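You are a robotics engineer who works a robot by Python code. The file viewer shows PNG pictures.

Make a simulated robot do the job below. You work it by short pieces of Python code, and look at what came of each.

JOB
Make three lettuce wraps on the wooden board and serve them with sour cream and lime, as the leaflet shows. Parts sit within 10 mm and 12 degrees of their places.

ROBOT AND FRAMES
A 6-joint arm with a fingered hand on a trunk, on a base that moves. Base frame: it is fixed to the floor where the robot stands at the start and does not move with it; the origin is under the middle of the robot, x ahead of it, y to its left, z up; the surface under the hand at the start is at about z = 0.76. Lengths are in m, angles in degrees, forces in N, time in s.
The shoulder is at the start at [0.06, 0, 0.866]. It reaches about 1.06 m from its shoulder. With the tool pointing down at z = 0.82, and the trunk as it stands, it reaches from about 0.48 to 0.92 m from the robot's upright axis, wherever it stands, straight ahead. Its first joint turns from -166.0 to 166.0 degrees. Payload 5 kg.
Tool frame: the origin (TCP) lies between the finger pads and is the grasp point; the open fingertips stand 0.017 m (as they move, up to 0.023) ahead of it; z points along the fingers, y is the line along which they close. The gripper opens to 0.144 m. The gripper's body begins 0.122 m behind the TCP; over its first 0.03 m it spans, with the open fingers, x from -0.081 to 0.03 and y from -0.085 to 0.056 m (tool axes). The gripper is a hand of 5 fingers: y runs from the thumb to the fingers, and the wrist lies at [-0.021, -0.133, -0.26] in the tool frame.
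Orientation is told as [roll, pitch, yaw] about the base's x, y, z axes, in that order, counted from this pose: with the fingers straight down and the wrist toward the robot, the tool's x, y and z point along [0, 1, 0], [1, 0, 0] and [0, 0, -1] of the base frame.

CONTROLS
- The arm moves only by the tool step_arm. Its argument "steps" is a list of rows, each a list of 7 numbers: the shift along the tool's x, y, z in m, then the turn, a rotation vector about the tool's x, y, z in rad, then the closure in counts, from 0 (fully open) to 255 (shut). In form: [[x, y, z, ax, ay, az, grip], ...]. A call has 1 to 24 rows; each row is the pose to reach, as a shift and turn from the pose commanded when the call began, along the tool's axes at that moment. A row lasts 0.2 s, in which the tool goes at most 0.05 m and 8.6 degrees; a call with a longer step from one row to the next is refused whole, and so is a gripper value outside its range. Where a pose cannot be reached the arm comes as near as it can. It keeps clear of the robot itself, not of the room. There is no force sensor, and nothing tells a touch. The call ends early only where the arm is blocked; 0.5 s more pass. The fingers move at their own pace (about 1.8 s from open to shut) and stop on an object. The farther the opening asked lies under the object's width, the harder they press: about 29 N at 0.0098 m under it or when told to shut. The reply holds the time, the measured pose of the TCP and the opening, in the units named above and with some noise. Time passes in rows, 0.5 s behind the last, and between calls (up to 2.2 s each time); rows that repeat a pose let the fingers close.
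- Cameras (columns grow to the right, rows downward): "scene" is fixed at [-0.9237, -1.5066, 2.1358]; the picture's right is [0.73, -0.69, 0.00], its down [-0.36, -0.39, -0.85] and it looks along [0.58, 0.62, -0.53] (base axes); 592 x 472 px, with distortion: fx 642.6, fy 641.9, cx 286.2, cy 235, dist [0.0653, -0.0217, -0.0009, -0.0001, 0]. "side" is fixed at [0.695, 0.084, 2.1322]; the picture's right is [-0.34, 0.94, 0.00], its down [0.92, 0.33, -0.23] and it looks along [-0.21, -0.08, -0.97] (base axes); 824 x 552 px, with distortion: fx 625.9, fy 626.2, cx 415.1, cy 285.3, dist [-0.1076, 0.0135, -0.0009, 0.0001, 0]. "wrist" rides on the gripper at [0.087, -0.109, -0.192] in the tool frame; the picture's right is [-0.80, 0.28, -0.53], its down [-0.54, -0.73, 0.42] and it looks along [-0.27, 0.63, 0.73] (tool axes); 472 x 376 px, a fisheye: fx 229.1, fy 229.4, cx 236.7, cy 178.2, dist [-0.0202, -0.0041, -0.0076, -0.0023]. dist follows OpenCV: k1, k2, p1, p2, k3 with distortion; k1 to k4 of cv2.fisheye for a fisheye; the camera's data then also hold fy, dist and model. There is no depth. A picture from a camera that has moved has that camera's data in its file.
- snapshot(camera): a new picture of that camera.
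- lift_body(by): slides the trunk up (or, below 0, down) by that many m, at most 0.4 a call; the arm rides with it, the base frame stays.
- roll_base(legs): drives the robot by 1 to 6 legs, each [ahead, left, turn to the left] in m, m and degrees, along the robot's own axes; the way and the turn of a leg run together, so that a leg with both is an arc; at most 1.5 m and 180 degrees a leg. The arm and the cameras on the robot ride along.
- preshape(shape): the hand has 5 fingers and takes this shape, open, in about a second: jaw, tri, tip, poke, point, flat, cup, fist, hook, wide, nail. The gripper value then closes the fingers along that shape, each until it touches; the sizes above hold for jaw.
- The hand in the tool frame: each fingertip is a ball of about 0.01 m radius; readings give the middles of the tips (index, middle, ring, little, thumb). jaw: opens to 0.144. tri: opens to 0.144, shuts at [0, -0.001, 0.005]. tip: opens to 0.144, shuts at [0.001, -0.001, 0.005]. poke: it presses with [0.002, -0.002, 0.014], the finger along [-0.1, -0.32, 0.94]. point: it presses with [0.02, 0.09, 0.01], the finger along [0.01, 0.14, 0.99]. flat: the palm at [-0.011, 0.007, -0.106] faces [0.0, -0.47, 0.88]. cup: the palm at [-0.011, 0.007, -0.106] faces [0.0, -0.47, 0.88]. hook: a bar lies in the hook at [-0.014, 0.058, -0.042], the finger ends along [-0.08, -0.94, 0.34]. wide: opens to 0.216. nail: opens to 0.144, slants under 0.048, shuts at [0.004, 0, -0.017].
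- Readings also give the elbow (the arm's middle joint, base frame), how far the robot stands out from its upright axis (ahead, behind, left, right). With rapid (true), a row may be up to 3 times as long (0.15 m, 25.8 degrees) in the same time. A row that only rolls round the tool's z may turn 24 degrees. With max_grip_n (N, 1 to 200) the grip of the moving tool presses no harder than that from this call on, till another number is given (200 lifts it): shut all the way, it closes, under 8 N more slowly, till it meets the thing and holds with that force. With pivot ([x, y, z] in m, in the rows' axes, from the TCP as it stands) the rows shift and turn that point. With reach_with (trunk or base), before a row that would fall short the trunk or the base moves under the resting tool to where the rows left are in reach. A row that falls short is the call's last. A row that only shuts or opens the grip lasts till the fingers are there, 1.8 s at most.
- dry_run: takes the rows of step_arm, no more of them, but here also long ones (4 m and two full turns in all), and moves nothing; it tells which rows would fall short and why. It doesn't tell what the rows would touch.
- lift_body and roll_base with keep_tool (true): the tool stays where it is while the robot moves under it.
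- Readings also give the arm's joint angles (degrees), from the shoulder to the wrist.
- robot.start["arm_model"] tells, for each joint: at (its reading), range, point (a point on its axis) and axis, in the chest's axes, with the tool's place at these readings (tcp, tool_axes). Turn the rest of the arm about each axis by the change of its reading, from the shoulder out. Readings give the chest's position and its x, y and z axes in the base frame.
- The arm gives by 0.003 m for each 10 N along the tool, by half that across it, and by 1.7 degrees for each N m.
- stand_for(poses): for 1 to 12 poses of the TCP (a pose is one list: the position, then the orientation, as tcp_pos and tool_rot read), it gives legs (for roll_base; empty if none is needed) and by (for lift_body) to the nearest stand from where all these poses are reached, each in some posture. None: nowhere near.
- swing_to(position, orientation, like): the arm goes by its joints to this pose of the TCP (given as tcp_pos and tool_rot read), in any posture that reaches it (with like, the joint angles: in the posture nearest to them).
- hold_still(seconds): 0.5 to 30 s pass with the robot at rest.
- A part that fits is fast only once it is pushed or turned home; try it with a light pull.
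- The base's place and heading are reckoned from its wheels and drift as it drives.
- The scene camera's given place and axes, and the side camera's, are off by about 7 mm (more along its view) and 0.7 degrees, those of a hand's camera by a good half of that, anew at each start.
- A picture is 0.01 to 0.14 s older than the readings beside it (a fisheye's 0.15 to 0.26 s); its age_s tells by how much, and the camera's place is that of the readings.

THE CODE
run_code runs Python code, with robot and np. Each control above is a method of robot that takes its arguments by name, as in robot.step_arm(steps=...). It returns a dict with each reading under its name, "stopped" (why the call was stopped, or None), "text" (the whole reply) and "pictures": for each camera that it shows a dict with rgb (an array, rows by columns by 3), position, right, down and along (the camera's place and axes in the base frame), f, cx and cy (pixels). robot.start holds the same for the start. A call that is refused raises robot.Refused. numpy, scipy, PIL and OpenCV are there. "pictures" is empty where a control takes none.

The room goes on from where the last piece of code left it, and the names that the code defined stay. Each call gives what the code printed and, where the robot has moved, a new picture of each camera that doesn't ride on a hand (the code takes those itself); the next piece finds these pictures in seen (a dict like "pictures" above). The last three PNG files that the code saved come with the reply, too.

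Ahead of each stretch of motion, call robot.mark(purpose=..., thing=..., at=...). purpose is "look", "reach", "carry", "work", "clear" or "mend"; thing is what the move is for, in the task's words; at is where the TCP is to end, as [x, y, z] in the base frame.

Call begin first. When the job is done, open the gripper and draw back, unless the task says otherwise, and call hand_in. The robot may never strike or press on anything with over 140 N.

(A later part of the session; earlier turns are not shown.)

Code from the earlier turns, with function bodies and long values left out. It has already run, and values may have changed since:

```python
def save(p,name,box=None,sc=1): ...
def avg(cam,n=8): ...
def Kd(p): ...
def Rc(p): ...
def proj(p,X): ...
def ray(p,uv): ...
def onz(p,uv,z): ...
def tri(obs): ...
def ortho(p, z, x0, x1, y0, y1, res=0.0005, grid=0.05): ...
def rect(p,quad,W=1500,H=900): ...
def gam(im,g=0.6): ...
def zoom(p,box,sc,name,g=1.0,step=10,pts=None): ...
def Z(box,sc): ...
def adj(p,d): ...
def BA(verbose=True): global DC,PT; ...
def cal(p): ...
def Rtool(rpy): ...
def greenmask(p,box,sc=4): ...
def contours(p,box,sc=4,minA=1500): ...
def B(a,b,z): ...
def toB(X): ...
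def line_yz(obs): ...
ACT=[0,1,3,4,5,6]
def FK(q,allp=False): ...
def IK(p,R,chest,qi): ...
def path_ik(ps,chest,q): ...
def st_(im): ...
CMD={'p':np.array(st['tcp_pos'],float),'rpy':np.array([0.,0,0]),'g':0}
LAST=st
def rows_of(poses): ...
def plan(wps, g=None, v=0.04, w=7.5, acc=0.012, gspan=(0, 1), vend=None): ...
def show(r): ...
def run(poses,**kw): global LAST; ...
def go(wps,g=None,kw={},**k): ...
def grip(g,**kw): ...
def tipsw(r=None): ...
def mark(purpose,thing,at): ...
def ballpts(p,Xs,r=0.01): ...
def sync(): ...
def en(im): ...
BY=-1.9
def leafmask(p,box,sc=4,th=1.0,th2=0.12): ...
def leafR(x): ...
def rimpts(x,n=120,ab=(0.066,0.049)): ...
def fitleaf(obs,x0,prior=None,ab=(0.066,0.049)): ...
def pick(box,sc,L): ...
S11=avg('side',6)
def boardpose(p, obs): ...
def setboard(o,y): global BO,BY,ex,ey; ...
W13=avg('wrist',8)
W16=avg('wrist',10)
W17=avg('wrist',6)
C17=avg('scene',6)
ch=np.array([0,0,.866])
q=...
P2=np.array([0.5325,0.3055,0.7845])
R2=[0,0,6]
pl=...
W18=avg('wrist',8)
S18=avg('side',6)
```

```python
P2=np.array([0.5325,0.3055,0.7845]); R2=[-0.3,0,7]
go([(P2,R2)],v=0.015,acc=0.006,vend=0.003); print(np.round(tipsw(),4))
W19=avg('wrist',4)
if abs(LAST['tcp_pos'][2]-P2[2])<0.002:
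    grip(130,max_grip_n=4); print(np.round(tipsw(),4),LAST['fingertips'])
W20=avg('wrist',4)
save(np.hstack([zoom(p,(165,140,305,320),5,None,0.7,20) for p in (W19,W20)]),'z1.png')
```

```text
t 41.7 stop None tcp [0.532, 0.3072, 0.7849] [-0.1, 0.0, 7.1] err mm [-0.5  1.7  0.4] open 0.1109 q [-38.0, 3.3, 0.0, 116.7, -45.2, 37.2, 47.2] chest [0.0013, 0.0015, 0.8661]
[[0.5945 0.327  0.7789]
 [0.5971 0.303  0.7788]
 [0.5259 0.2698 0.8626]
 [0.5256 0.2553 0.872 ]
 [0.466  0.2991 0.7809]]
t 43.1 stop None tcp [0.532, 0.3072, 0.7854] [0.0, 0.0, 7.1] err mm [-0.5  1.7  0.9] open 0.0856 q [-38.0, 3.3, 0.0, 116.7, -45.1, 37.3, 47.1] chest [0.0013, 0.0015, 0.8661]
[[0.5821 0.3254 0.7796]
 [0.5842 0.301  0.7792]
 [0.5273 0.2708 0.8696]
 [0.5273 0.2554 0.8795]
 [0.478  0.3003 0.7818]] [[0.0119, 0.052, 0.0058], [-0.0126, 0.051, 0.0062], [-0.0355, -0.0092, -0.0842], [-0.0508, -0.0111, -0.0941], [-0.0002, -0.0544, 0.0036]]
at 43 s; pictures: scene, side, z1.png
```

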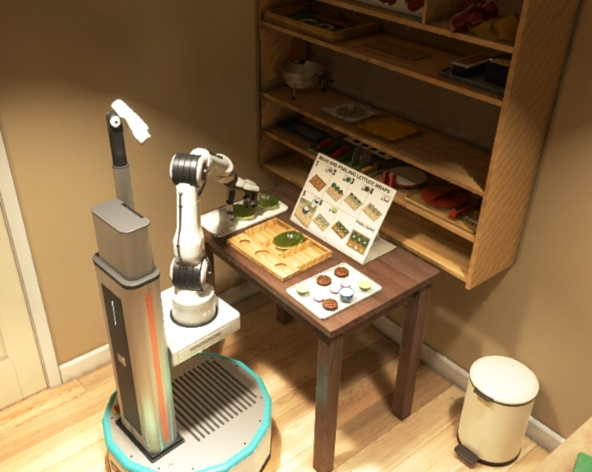

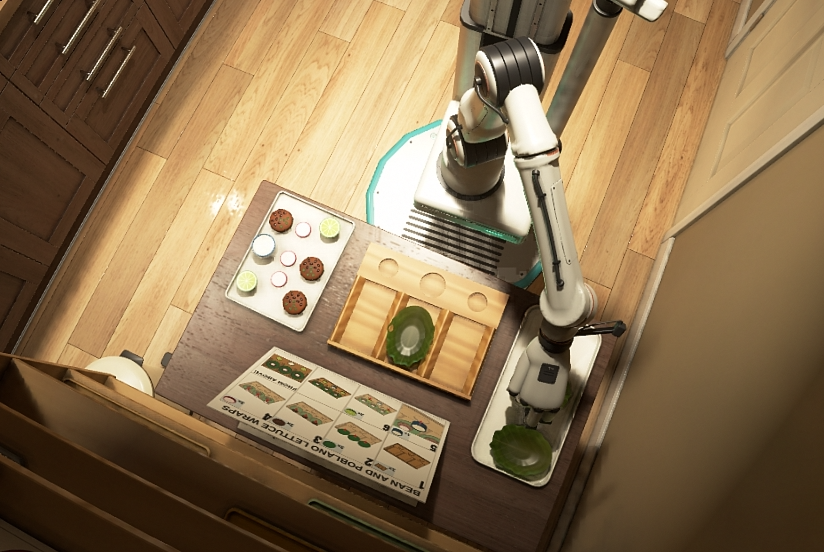

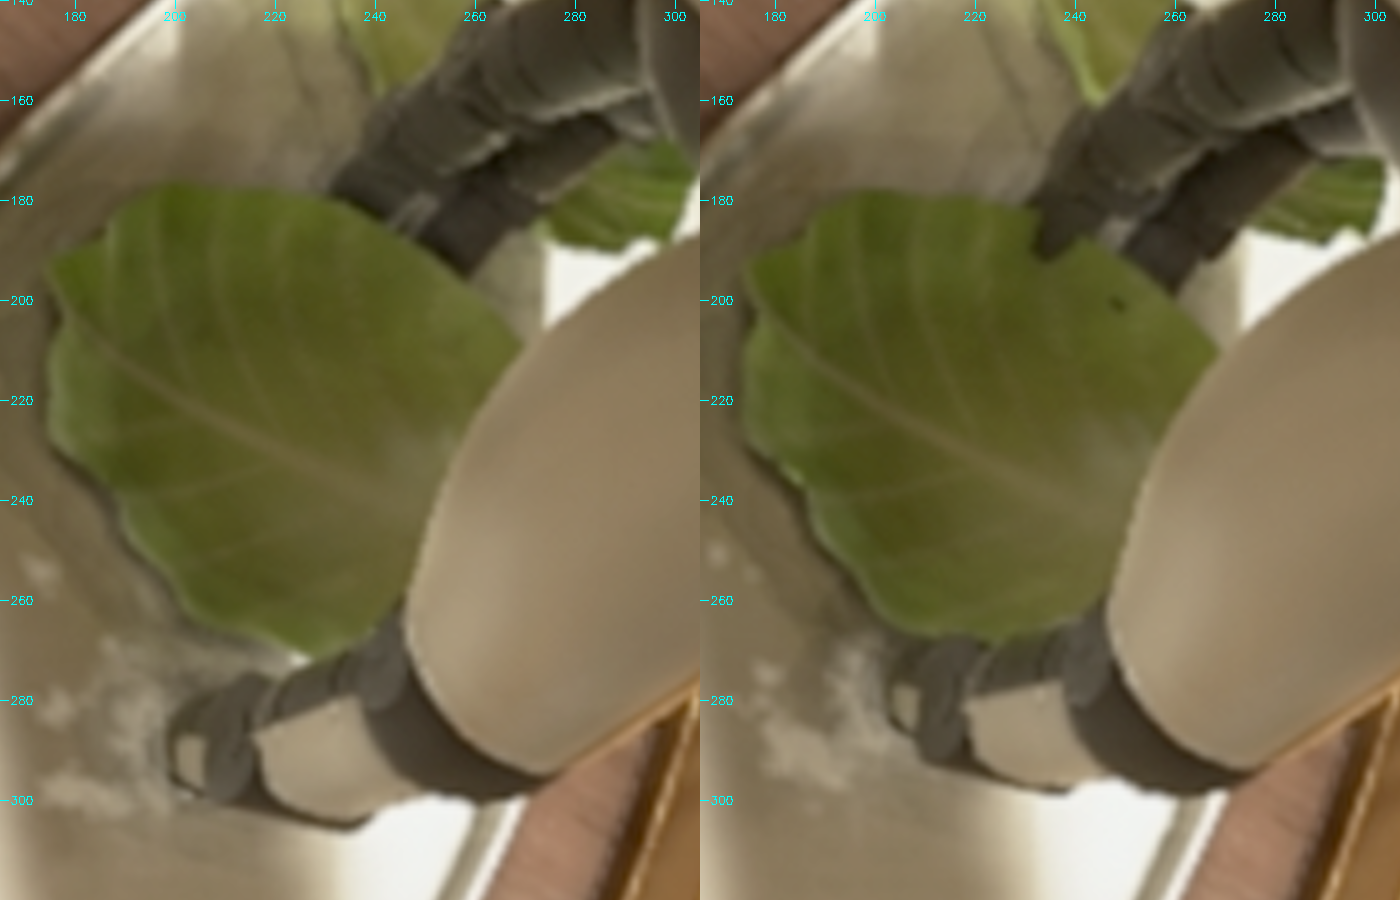

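```python
mark('carry','lettuce leaf',B(0.12,-0.106,0.807))
go([(P2+[-0.004,0,0.04],R2)],v=0.015,acc=0.004,vend=0.008); print(np.round(tipsw(),4),LAST['fingertips'])
W21=avg('wrist',6); C21=avg('scene',6); S21=avg('side',4)
save(np.hstack([zoom(p,(165,140,305,320),5,None,0.7,20) for p in (W20,W21)]),'z1.png')
zoom(C21,(215,175,285,235),14,'z2.png',0.7,10);
```

```text
t 44.6 stop None tcp [0.5285, 0.3046, 0.8247] [0.0, 0.0, 7.1] err mm [ 0.  -0.9  0.2] open 0.0824 q [-38.1, 0.3, 0.0, 114.2, -42.3, 42.7, 40.4] chest [0.0013, 0.0014, 0.866]
[[0.5774 0.3223 0.8186]
 [0.5804 0.2975 0.819 ]
 [0.5249 0.2679 0.9134]
 [0.5255 0.2516 0.9212]
 [0.4762 0.2975 0.8208]] [[0.0115, 0.0507, 0.0061], [-0.0135, 0.0506, 0.0057], [-0.036, -0.0081, -0.0887], [-0.0522, -0.0095, -0.0965], [-0.0006, -0.0528, 0.0039]]
at 45 s; pictures: scene, side, z1.png, z2.png
```

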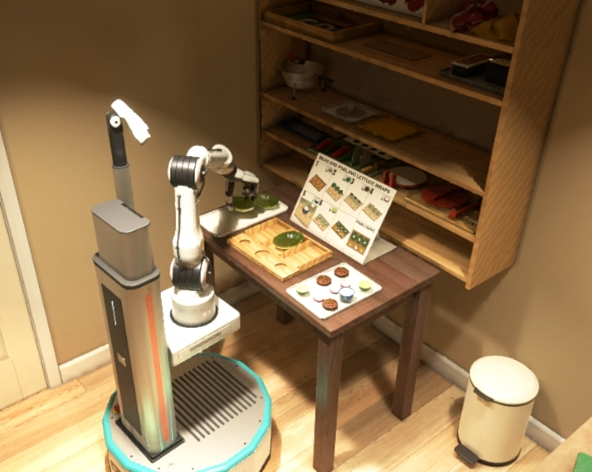

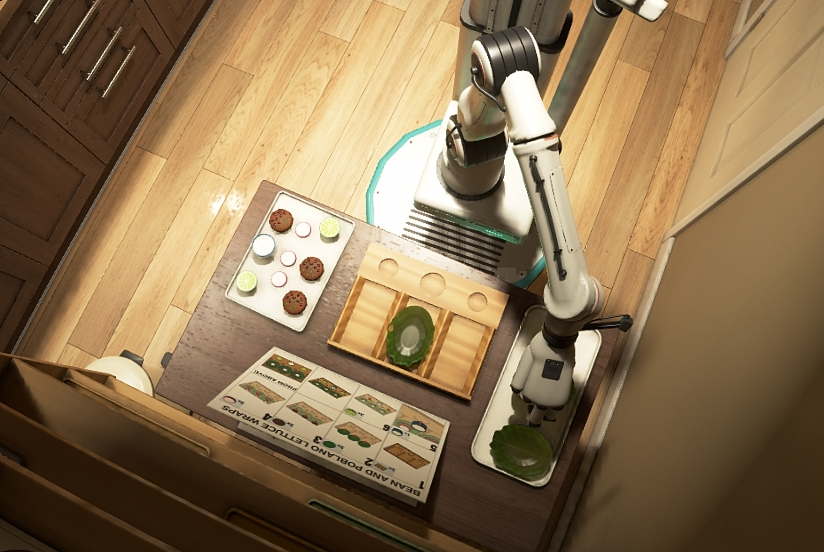

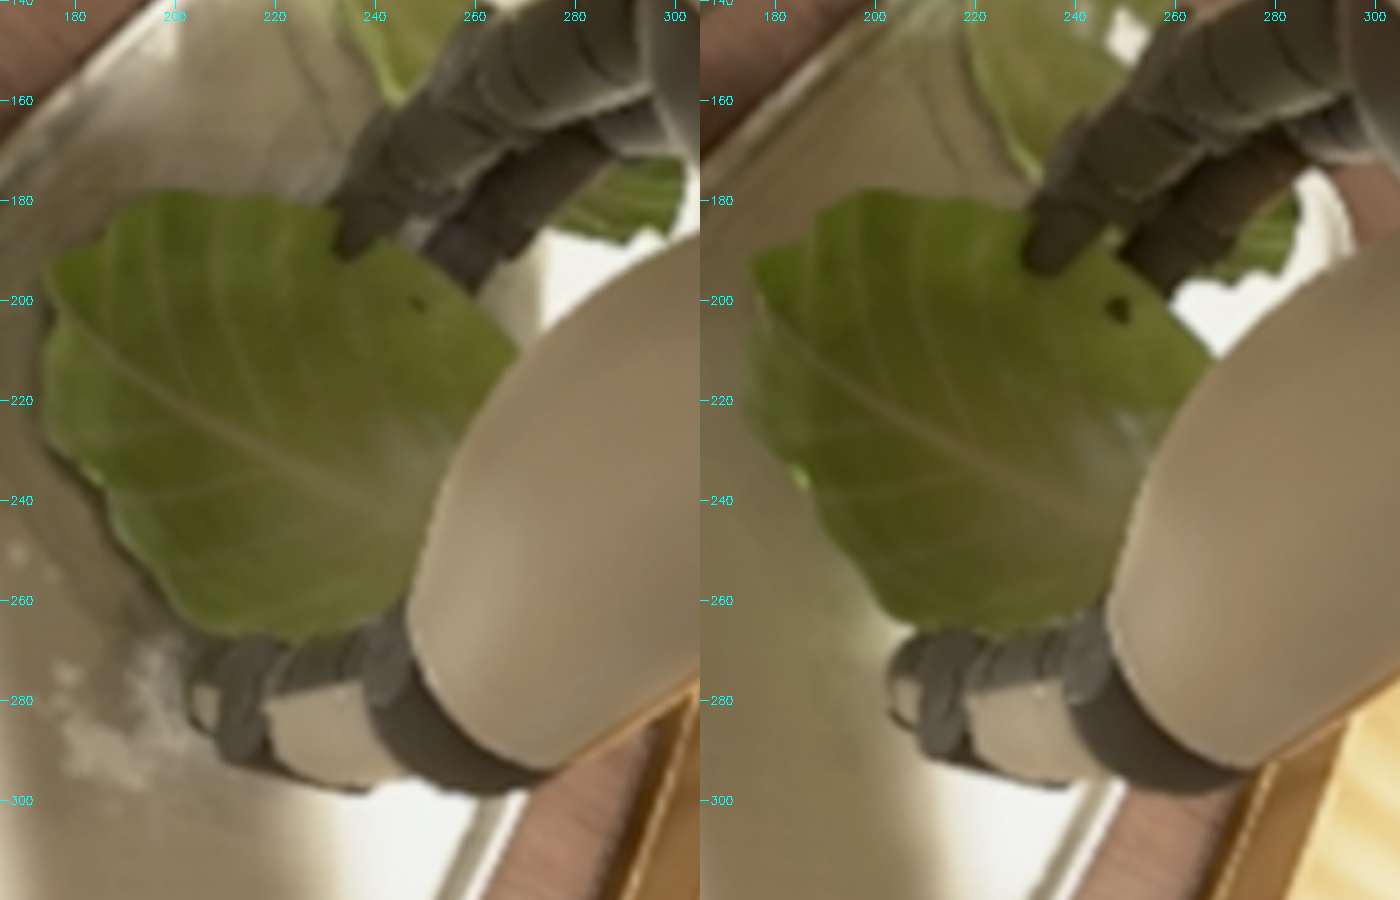

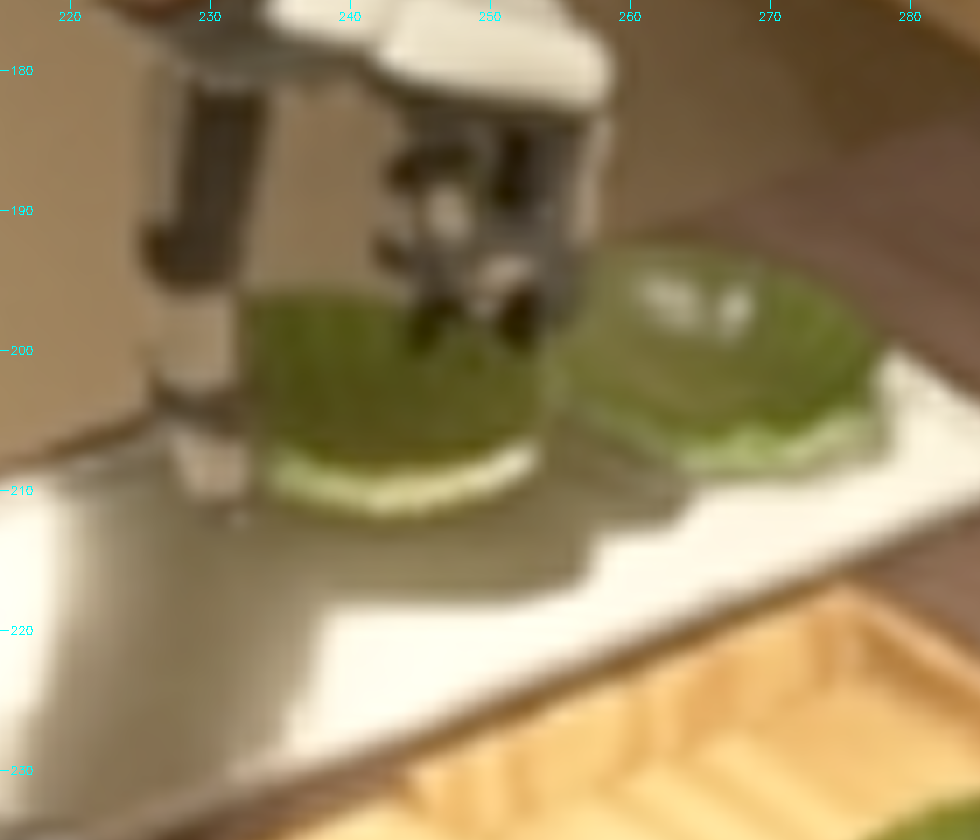

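```python
CMD['g']=113
tg=B(0.1205,-0.106,0.826)
pl=plan([((0.525,0.23,0.84),[0,0,-12]),((0.515,0.02,0.843),[0,0,-66]),(tg+[0,0.008,0.008],[0,0,BY-89]),(tg,[0,0,BY-90])],v=0.04,w=7.5,acc=0.01,vend=0.008)
print(len(pl),robot.dry_run(steps=rows_of(pl))['text'])
run(pl,max_grip_n=3); print(np.round(toB(tipsw()),4),LAST['fingertips'])
W22=avg('wrist',8); C22=avg('scene',6); S22=avg('side',4)
save(np.hstack([zoom(p,(165,140,305,320),5,None,0.7,20) for p in (W21,W22)]),'z1.png')
zoom(C22,(265,205,345,275),12,'z2.png',0.8,10);
zoom(S22,(320,270,440,380),8,'z3.png',0.8,10);
```

```text
18 every row is in reach
fingertips at the last pose, as now bent (base frame): [[0.522, -0.146, 0.816], [0.497, -0.145, 0.816], [0.476, -0.087, 0.912], [0.461, -0.084, 0.92], [0.514, -0.042, 0.819]]
t 48.6 stop None tcp [0.5119, -0.0951, 0.8241] [-0.3, 0.6, -91.6] err mm [ 0.6 -0.8 -1.9] open 0.0825 q [-4.5, 1.1, 0.0, 113.1, -63.7, 88.6, 83.5] chest [0.0, 0.0007, 0.8659]
[[ 0.1328 -0.1574  0.8174]
 [ 0.1078 -0.1574  0.8179]
 [ 0.0856 -0.0987  0.9108]
 [ 0.0692 -0.0983  0.9196]
 [ 0.1203 -0.054   0.8208]] [[0.0115, 0.0507, 0.0061], [-0.0135, 0.0506, 0.0057], [-0.036, -0.0092, -0.0864], [-0.0524, -0.0097, -0.0951], [-0.0006, -0.0528, 0.0039]]
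at 49 s; pictures: scene, side, z1.png, z2.png, z3.png
```

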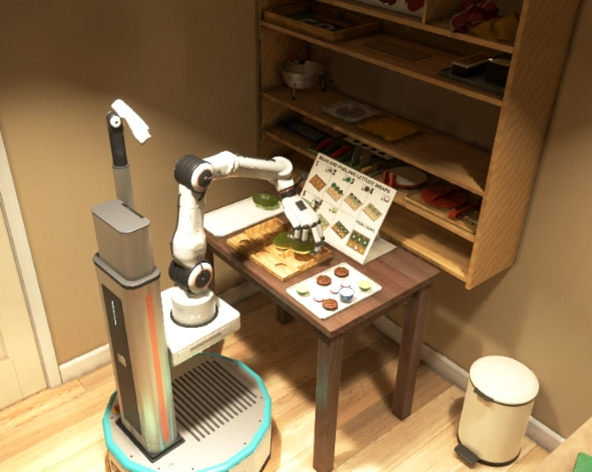

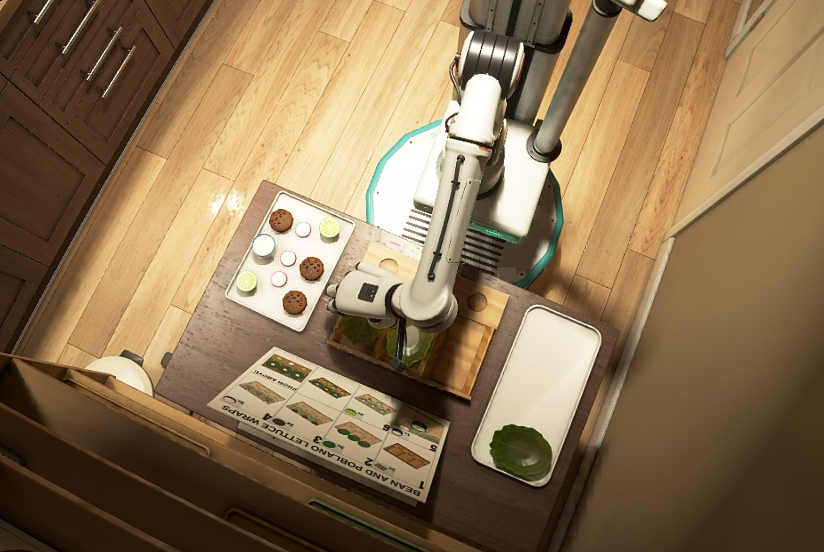

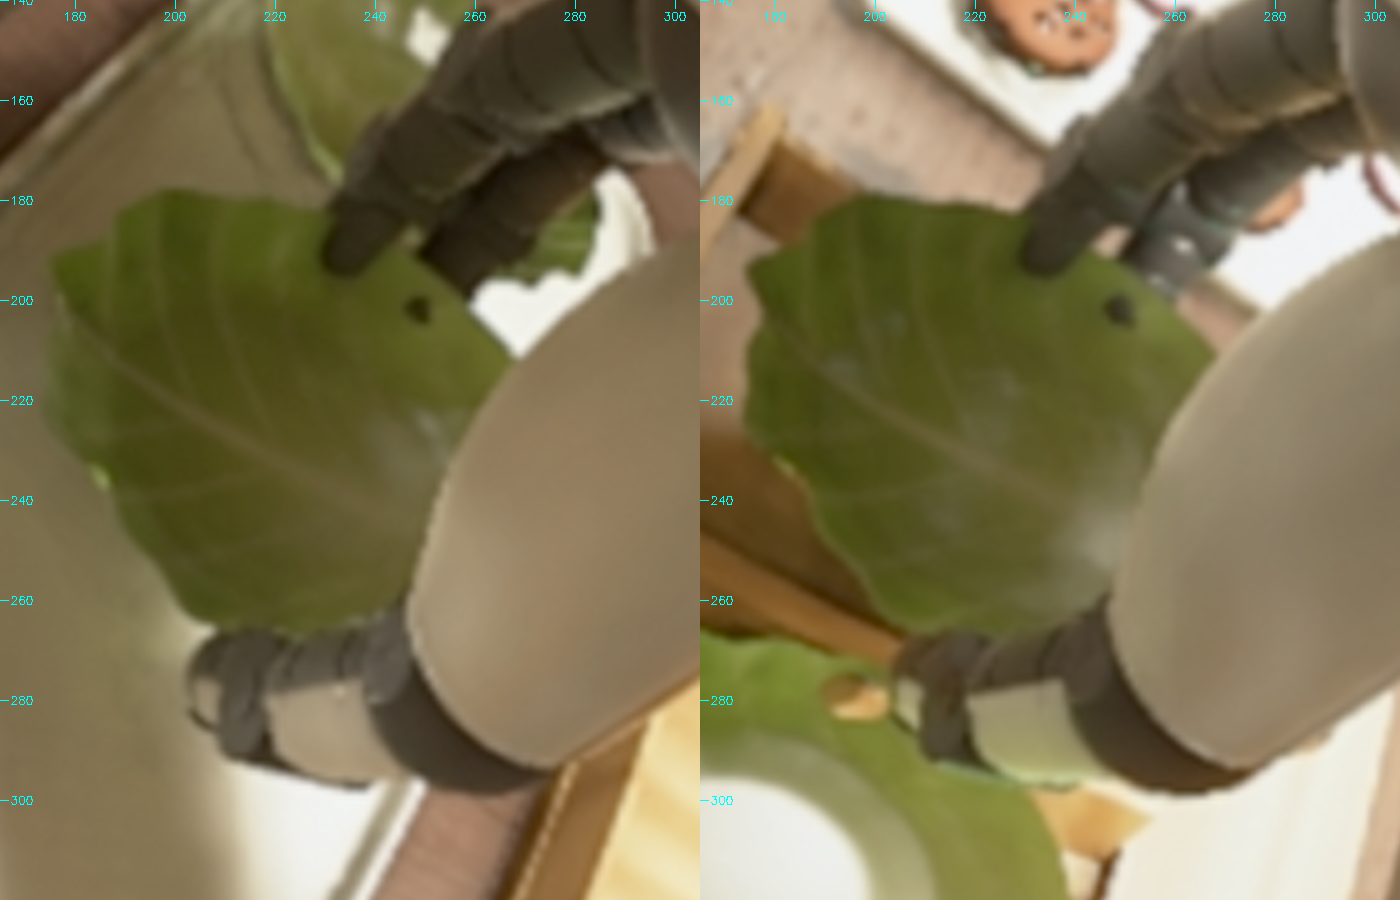

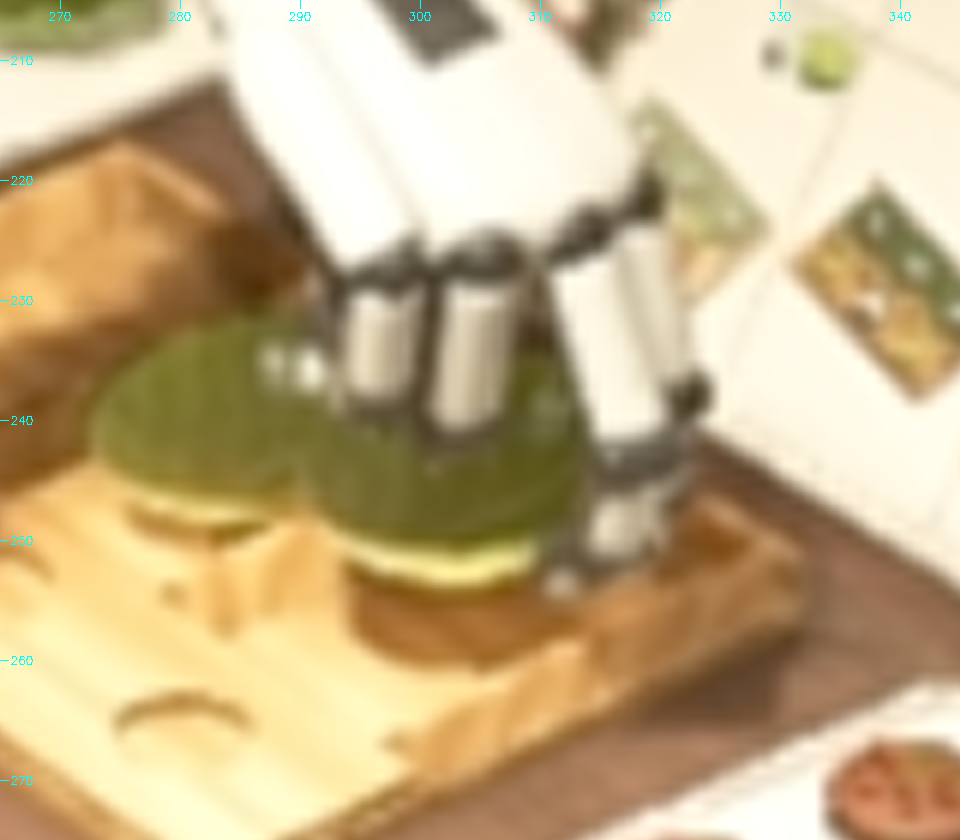

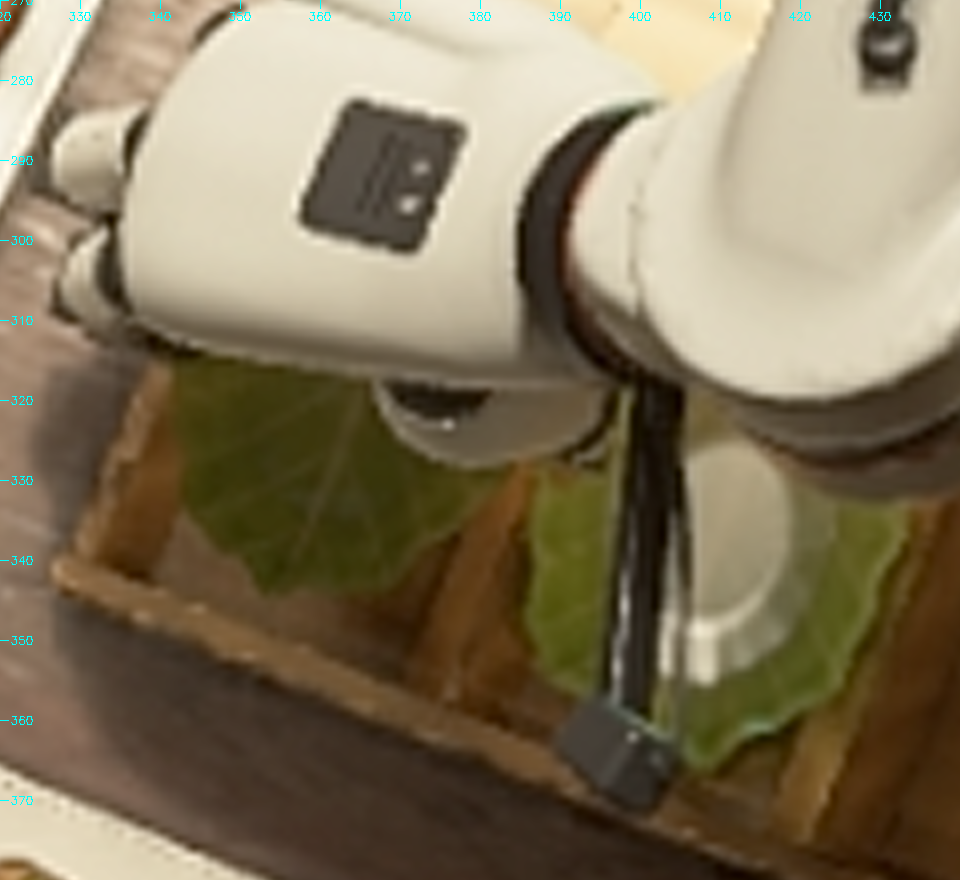

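```python
k9=pick((165,140),5,[(48,265),(110,225),(160,195),(240,203),(310,212),(420,265),(480,310),(515,355),(58,320),(45,400),(65,445),(105,495),(155,570),(190,620),(290,637),(370,610)])
k10=pick((320,270),8,[(172,370),(178,480),(215,535),(268,595),(340,592),(390,585),(430,535),(490,485)])
k11=pick((265,205),12,[(295,470),(320,510),(400,535),(480,540),(540,530)])
x0=np.array([0.513,-0.095,0.828,0,-2.5,-2.])
xh,e=fitleaf([(W22,k9,1),(S22,k10,0.8),(C22,k11,0.5)],x0,prior=np.array([0,0,0,.5,.5,0.3]),ab=(0.0665,0.0495)); print(np.round(xh,4).tolist(),e,np.round(toB(xh[:3]),4))
a1=zoom(S22,(320,280,400,360),8,None,0.7,10,pts=proj(cal(S22),rimpts(xh)));a3=zoom(C22,(265,200,345,280),8,None,0.8,10,pts=proj(cal(C22),rimpts(xh)))
save(np.hstack([a1,a3]),'z1.png'); zoom(W22,(150,140,310,320),5,'z2.png',0.6,10,pts=proj(cal(W22),rimpts(xh)));
save(gam(np.hstack([ortho(cal(W22),0.828,0.42,0.62,-0.18,0.08,0.0004),ortho(cal(W22),0.789,0.42,0.62,-0.18,0.08,0.0004)]),0.7),'z3.png')
```

```text
[0.5144, -0.0927, 0.8317, 4.4499, 2.106, -2.1308] 4.784263532622281 [ 0.1236 -0.1044  0.8317]
at 49 s; pictures: z1.png, z2.png, z3.png
```

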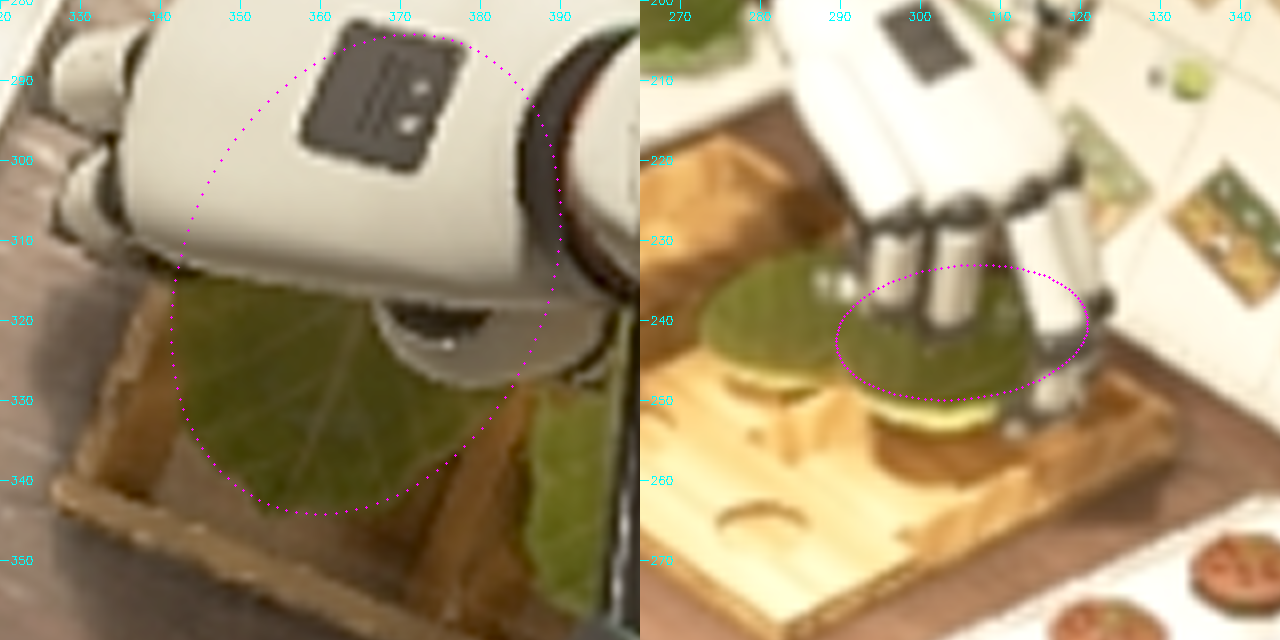

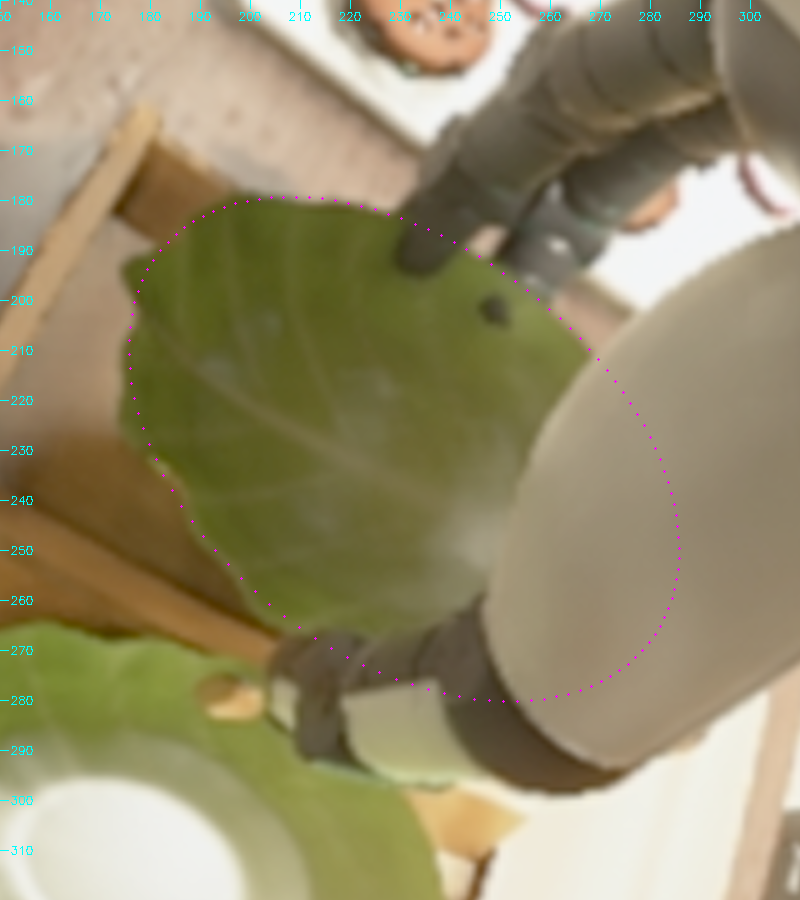

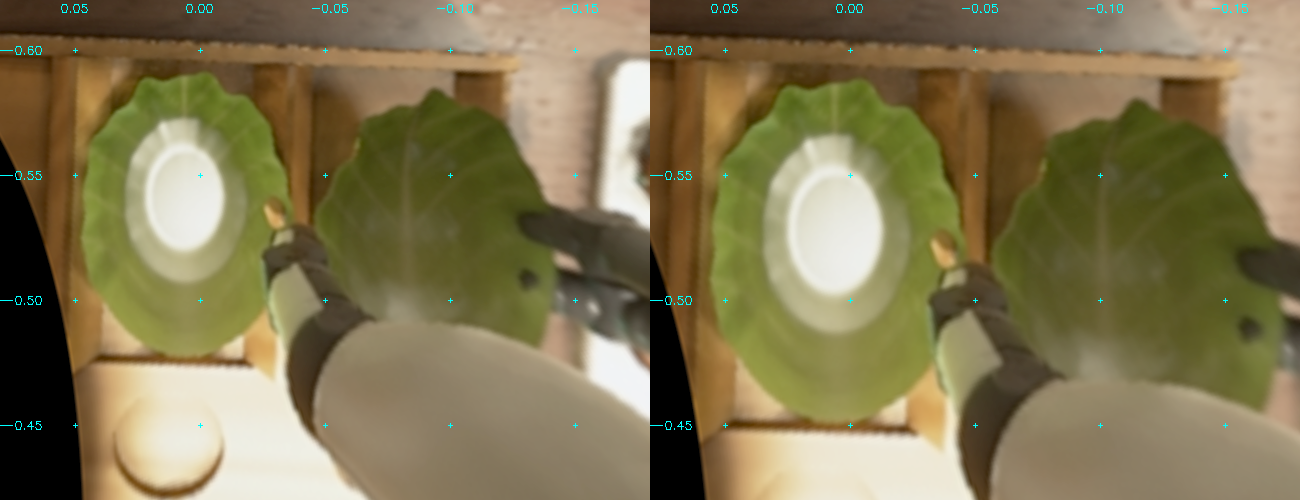

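```python
sync()
tg=B(0.1195,-0.1075,0.8082); RP=[0,0,BY-90]
mark('carry','lettuce leaf',tg)
go([(tg,RP)],v=0.01,acc=0.005,vend=0.003); print(np.round(toB(tipsw()),4))
mark('clear','lettuce leaf',tg+[0,0,0.04])
run([(tg,RP,g) for g in (104,96,88,80)]); print(np.round(toB(tipsw()),4))
W23=avg('wrist',5)
save(np.hstack([zoom(p,(150,140,290,320),5,None,0.7,20) for p in (W22,W23)]),'z1.png')
S23=avg('side',6)
save(gam(ortho(cal(S23),0.787,0.56,0.75,0.19,0.42,0.0003),0.6),'z2.png')
```

```text
t 50.0 stop None tcp [0.5102, -0.0965, 0.8079] [0.4, 0.0, -91.8] err mm [-0.  -0.8 -0.3] open 0.0827 q [-5.0, 1.4, 0.0, 115.3, -63.9, 86.1, 87.0] chest [-0.0001, 0.0008, 0.8659]
[[ 0.1309 -0.1585  0.8029]
 [ 0.106  -0.1589  0.8021]
 [ 0.0829 -0.0991  0.894 ]
 [ 0.0664 -0.0986  0.9026]
 [ 0.1192 -0.0544  0.8044]]
t 51.9 stop None tcp [0.5104, -0.0967, 0.8074] [0.4, -0.1, -91.8] err mm [ 0.2 -1.  -0.8] open 0.1012 q [-5.1, 1.5, 0.0, 115.3, -64.0, 86.1, 87.1] chest [0.0, 0.0007, 0.8659]
[[ 0.1328 -0.1656  0.8015]
 [ 0.1064 -0.1682  0.8014]
 [ 0.0831 -0.0972  0.8868]
 [ 0.067  -0.0965  0.8959]
 [ 0.1187 -0.047   0.8034]]
at 52 s; pictures: scene, side, z1.png, z2.png
```

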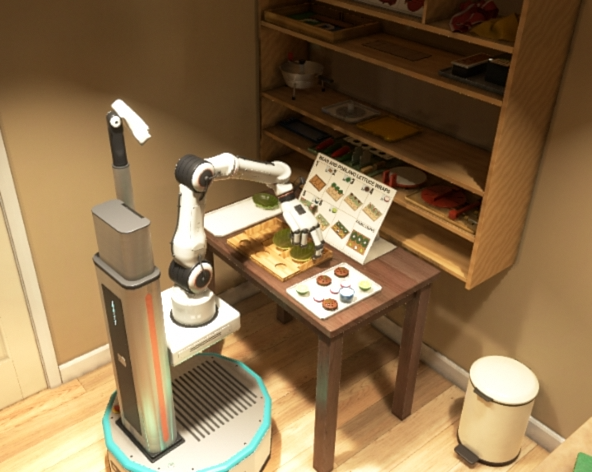

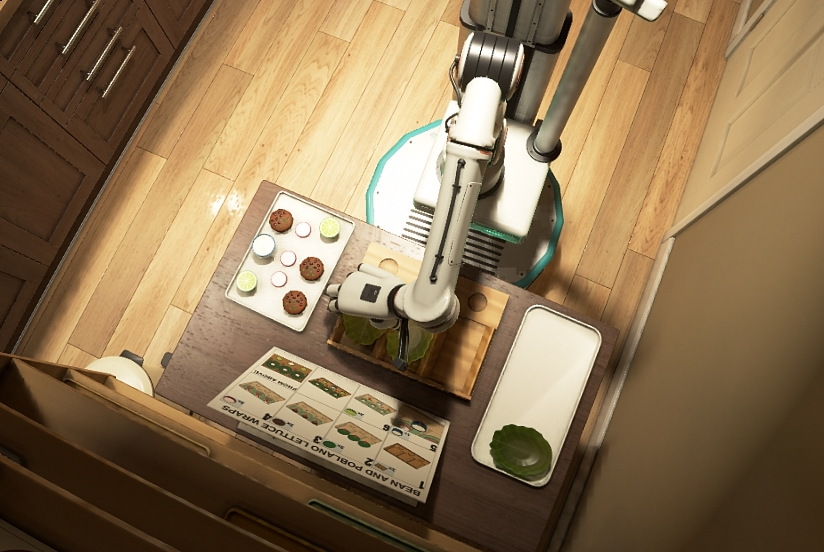

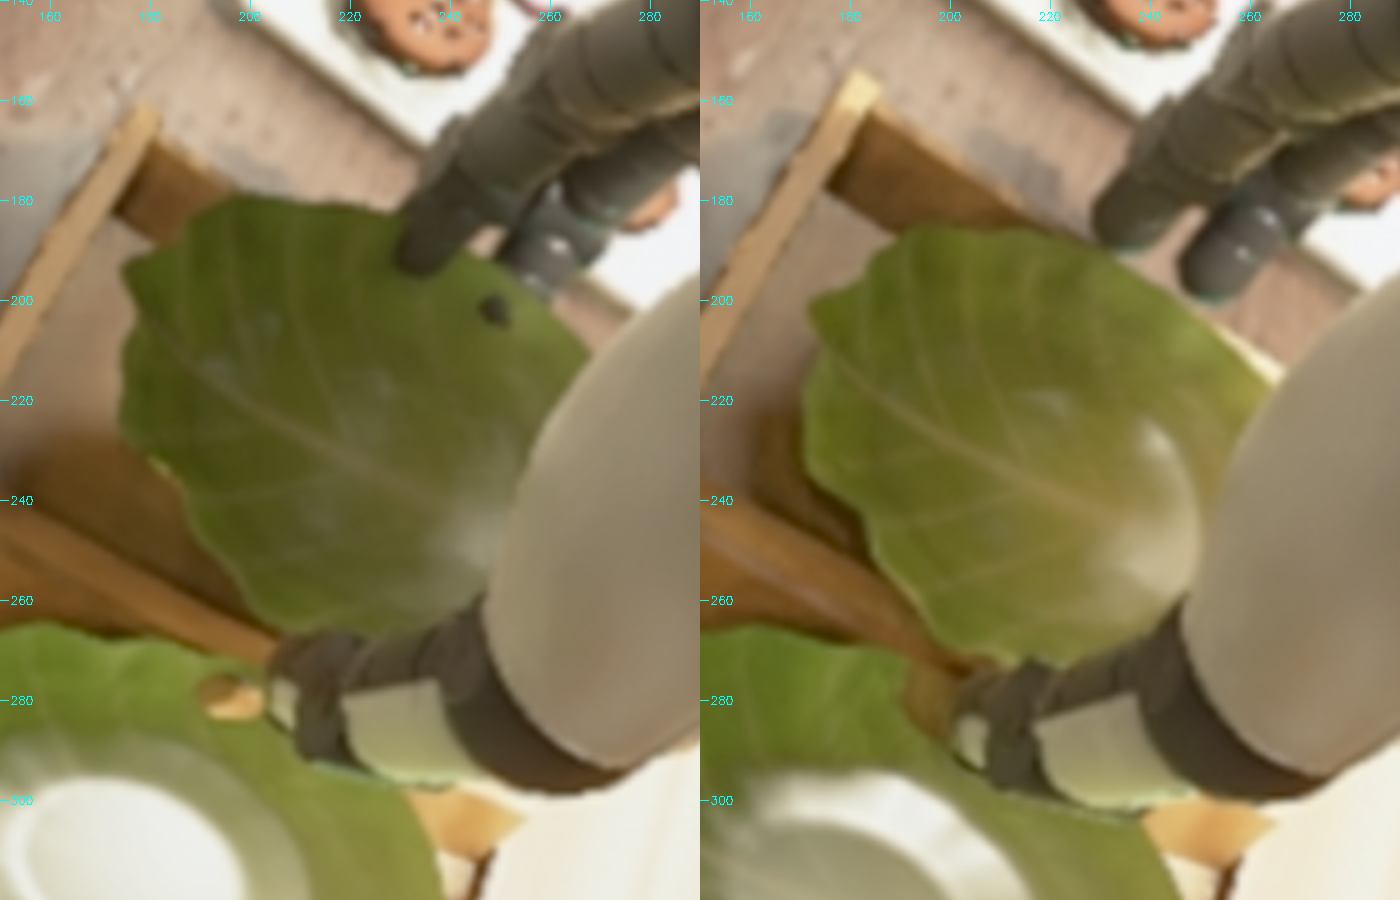

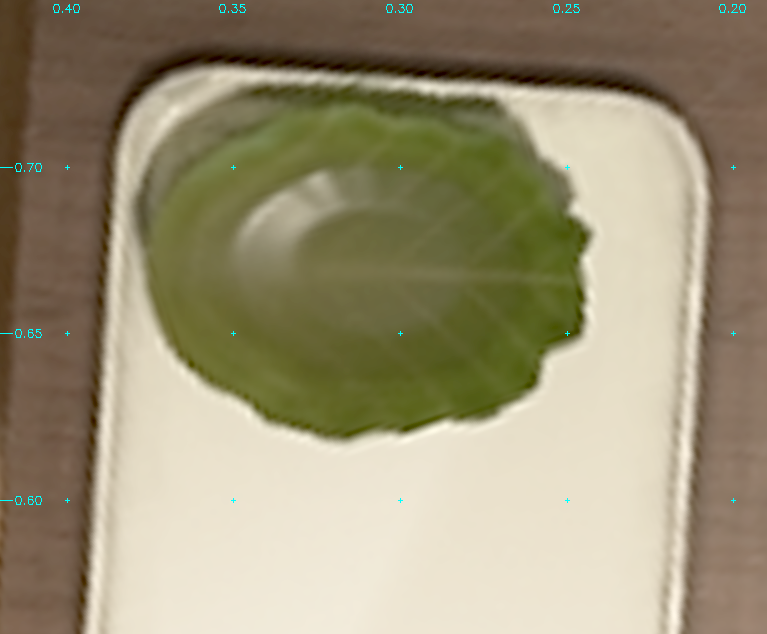

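```python
sync()
P3=np.array([0.668,0.3105,0.7895]); R3=[0,0,-2]
mark('reach','lettuce leaf',(0.653,0.311,0.7845))
pl=plan([(CMD['p']+[0,0.002,0.03],[0,0,-90]),((0.53,0.08,0.86),[0,0,-55]),((0.63,0.27,0.845),[0,0,-10]),(P3+[0,0,0.028],R3)],g=70,v=0.042,w=7.5,acc=0.01,vend=0.008,gspan=(0.2,0.8))
print(len(pl),robot.dry_run(steps=rows_of(pl))['text'])
run(pl); print(np.round(tipsw(),4))
W24=avg('wrist',8); S24=avg('side',8)
save(gam(np.hstack([ortho(cal(p),0.787,0.56,0.76,0.2,0.42,0.0004) for p in (S23,W24)]),0.6),'z1.png')
save(gam(ortho(cal(S24),0.796,0.35,0.62,-0.17,0.2,0.0003),0.9),'z2.png')
```

```text
17 every row is in reach
fingertips at the last pose, as now bent (base frame): [[0.727, 0.322, 0.809], [0.728, 0.296, 0.809], [0.657, 0.276, 0.896], [0.655, 0.26, 0.905], [0.607, 0.312, 0.812]]
t 55.8 stop None tcp [0.6686, 0.31, 0.8163] [-0.3, 0.4, -2.0] err mm [ 0.6 -0.5 -1.2] open 0.1035 q [-31.7, 20.5, 0.0, 89.8, -42.6, 48.9, 38.2] chest [0.0004, 0.0014, 0.8664]
[[0.7303 0.3204 0.811 ]
 [0.7305 0.2951 0.8098]
 [0.6585 0.2749 0.8952]
 [0.6554 0.2594 0.9046]
 [0.6049 0.3115 0.8126]]
at 56 s; pictures: scene, side, z1.png, z2.png
```

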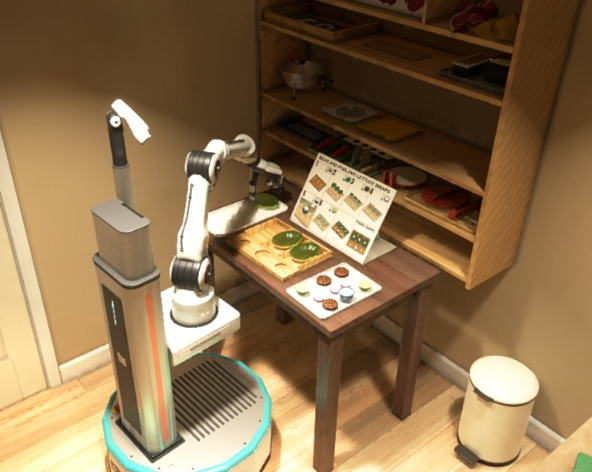

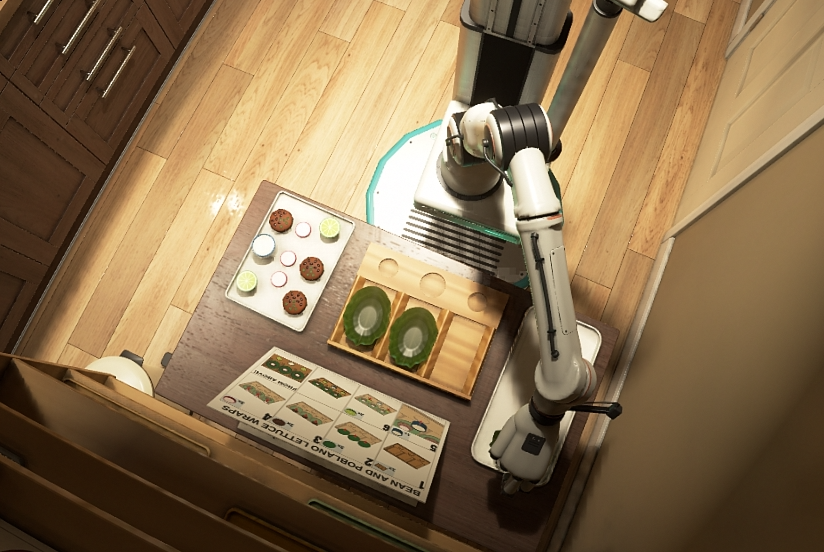

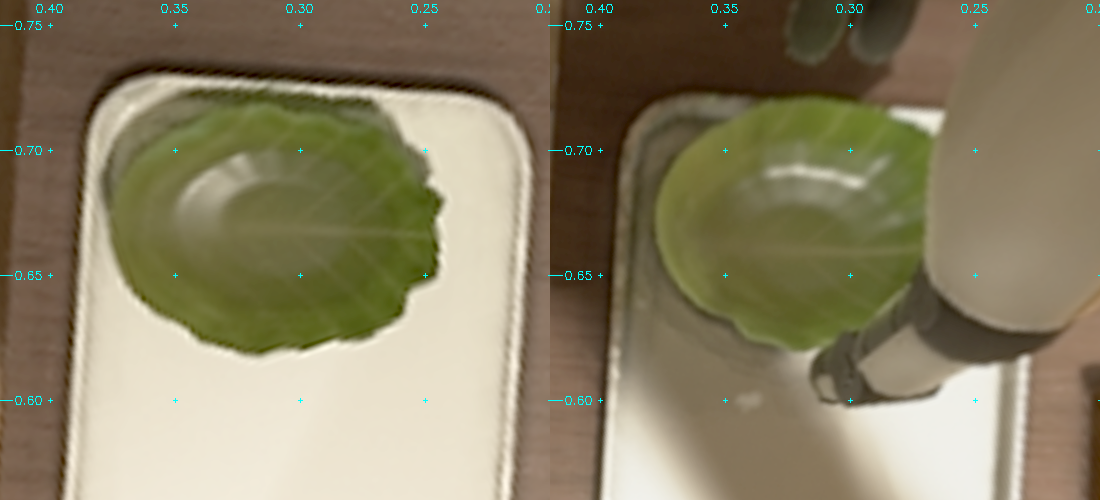

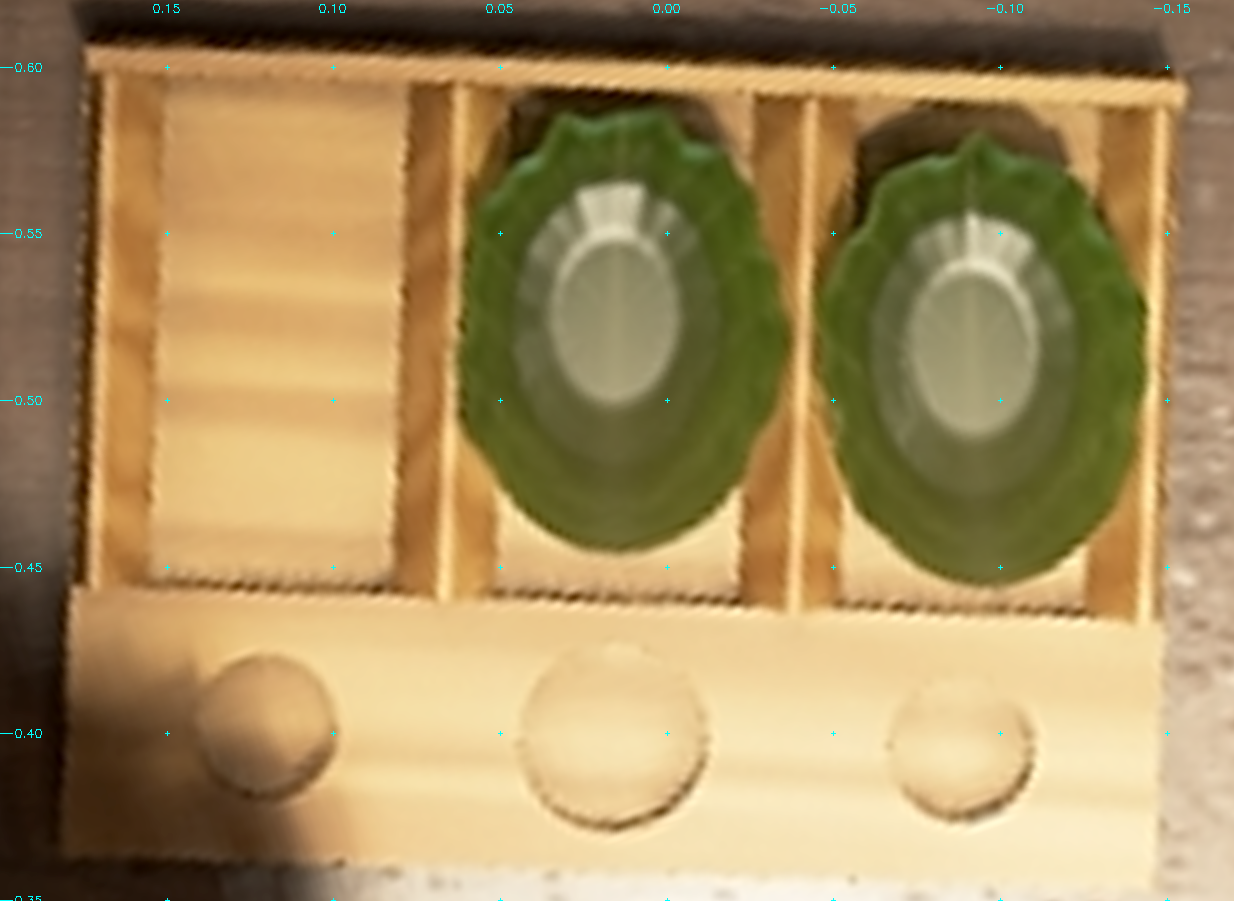

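```python
sync()
R3=[0,0,-1.5]
pl=plan([((0.6695,0.311,0.800),R3),((0.669,0.311,0.7905),R3),((0.663,0.311,0.7893),R3),((0.655,0.311,0.7885),R3),((0.6535,0.311,0.7845),R3)],v=0.01,acc=0.005,vend=0.003)
run(pl); print(np.round(tipsw(),4))
W25=avg('wrist',4)
if abs(LAST['tcp_pos'][2]-0.7845)<0.0025:
    grip(130,max_grip_n=4); print(np.round(tipsw(),4),LAST['fingertips'])
W26=avg('wrist',4)
save(np.hstack([zoom(p,(165,140,305,320),5,None,0.7,20) for p in (W25,W26)]),'z1.png')
```

```text
t 57.6 stop None tcp [0.6564, 0.3127, 0.7877] [0.2, -1.0, -1.6] err mm [2.9 1.7 3.2] open 0.108 q [-32.7, 19.6, 0.0, 95.6, -46.0, 43.0, 46.1] chest [0.0005, 0.0013, 0.8664]
[[0.72   0.323  0.7831]
 [0.7233 0.2978 0.784 ]
 [0.6446 0.2769 0.866 ]
 [0.6414 0.2613 0.8752]
 [0.5928 0.3138 0.7825]]
at 58 s; pictures: scene, side, z1.png
```

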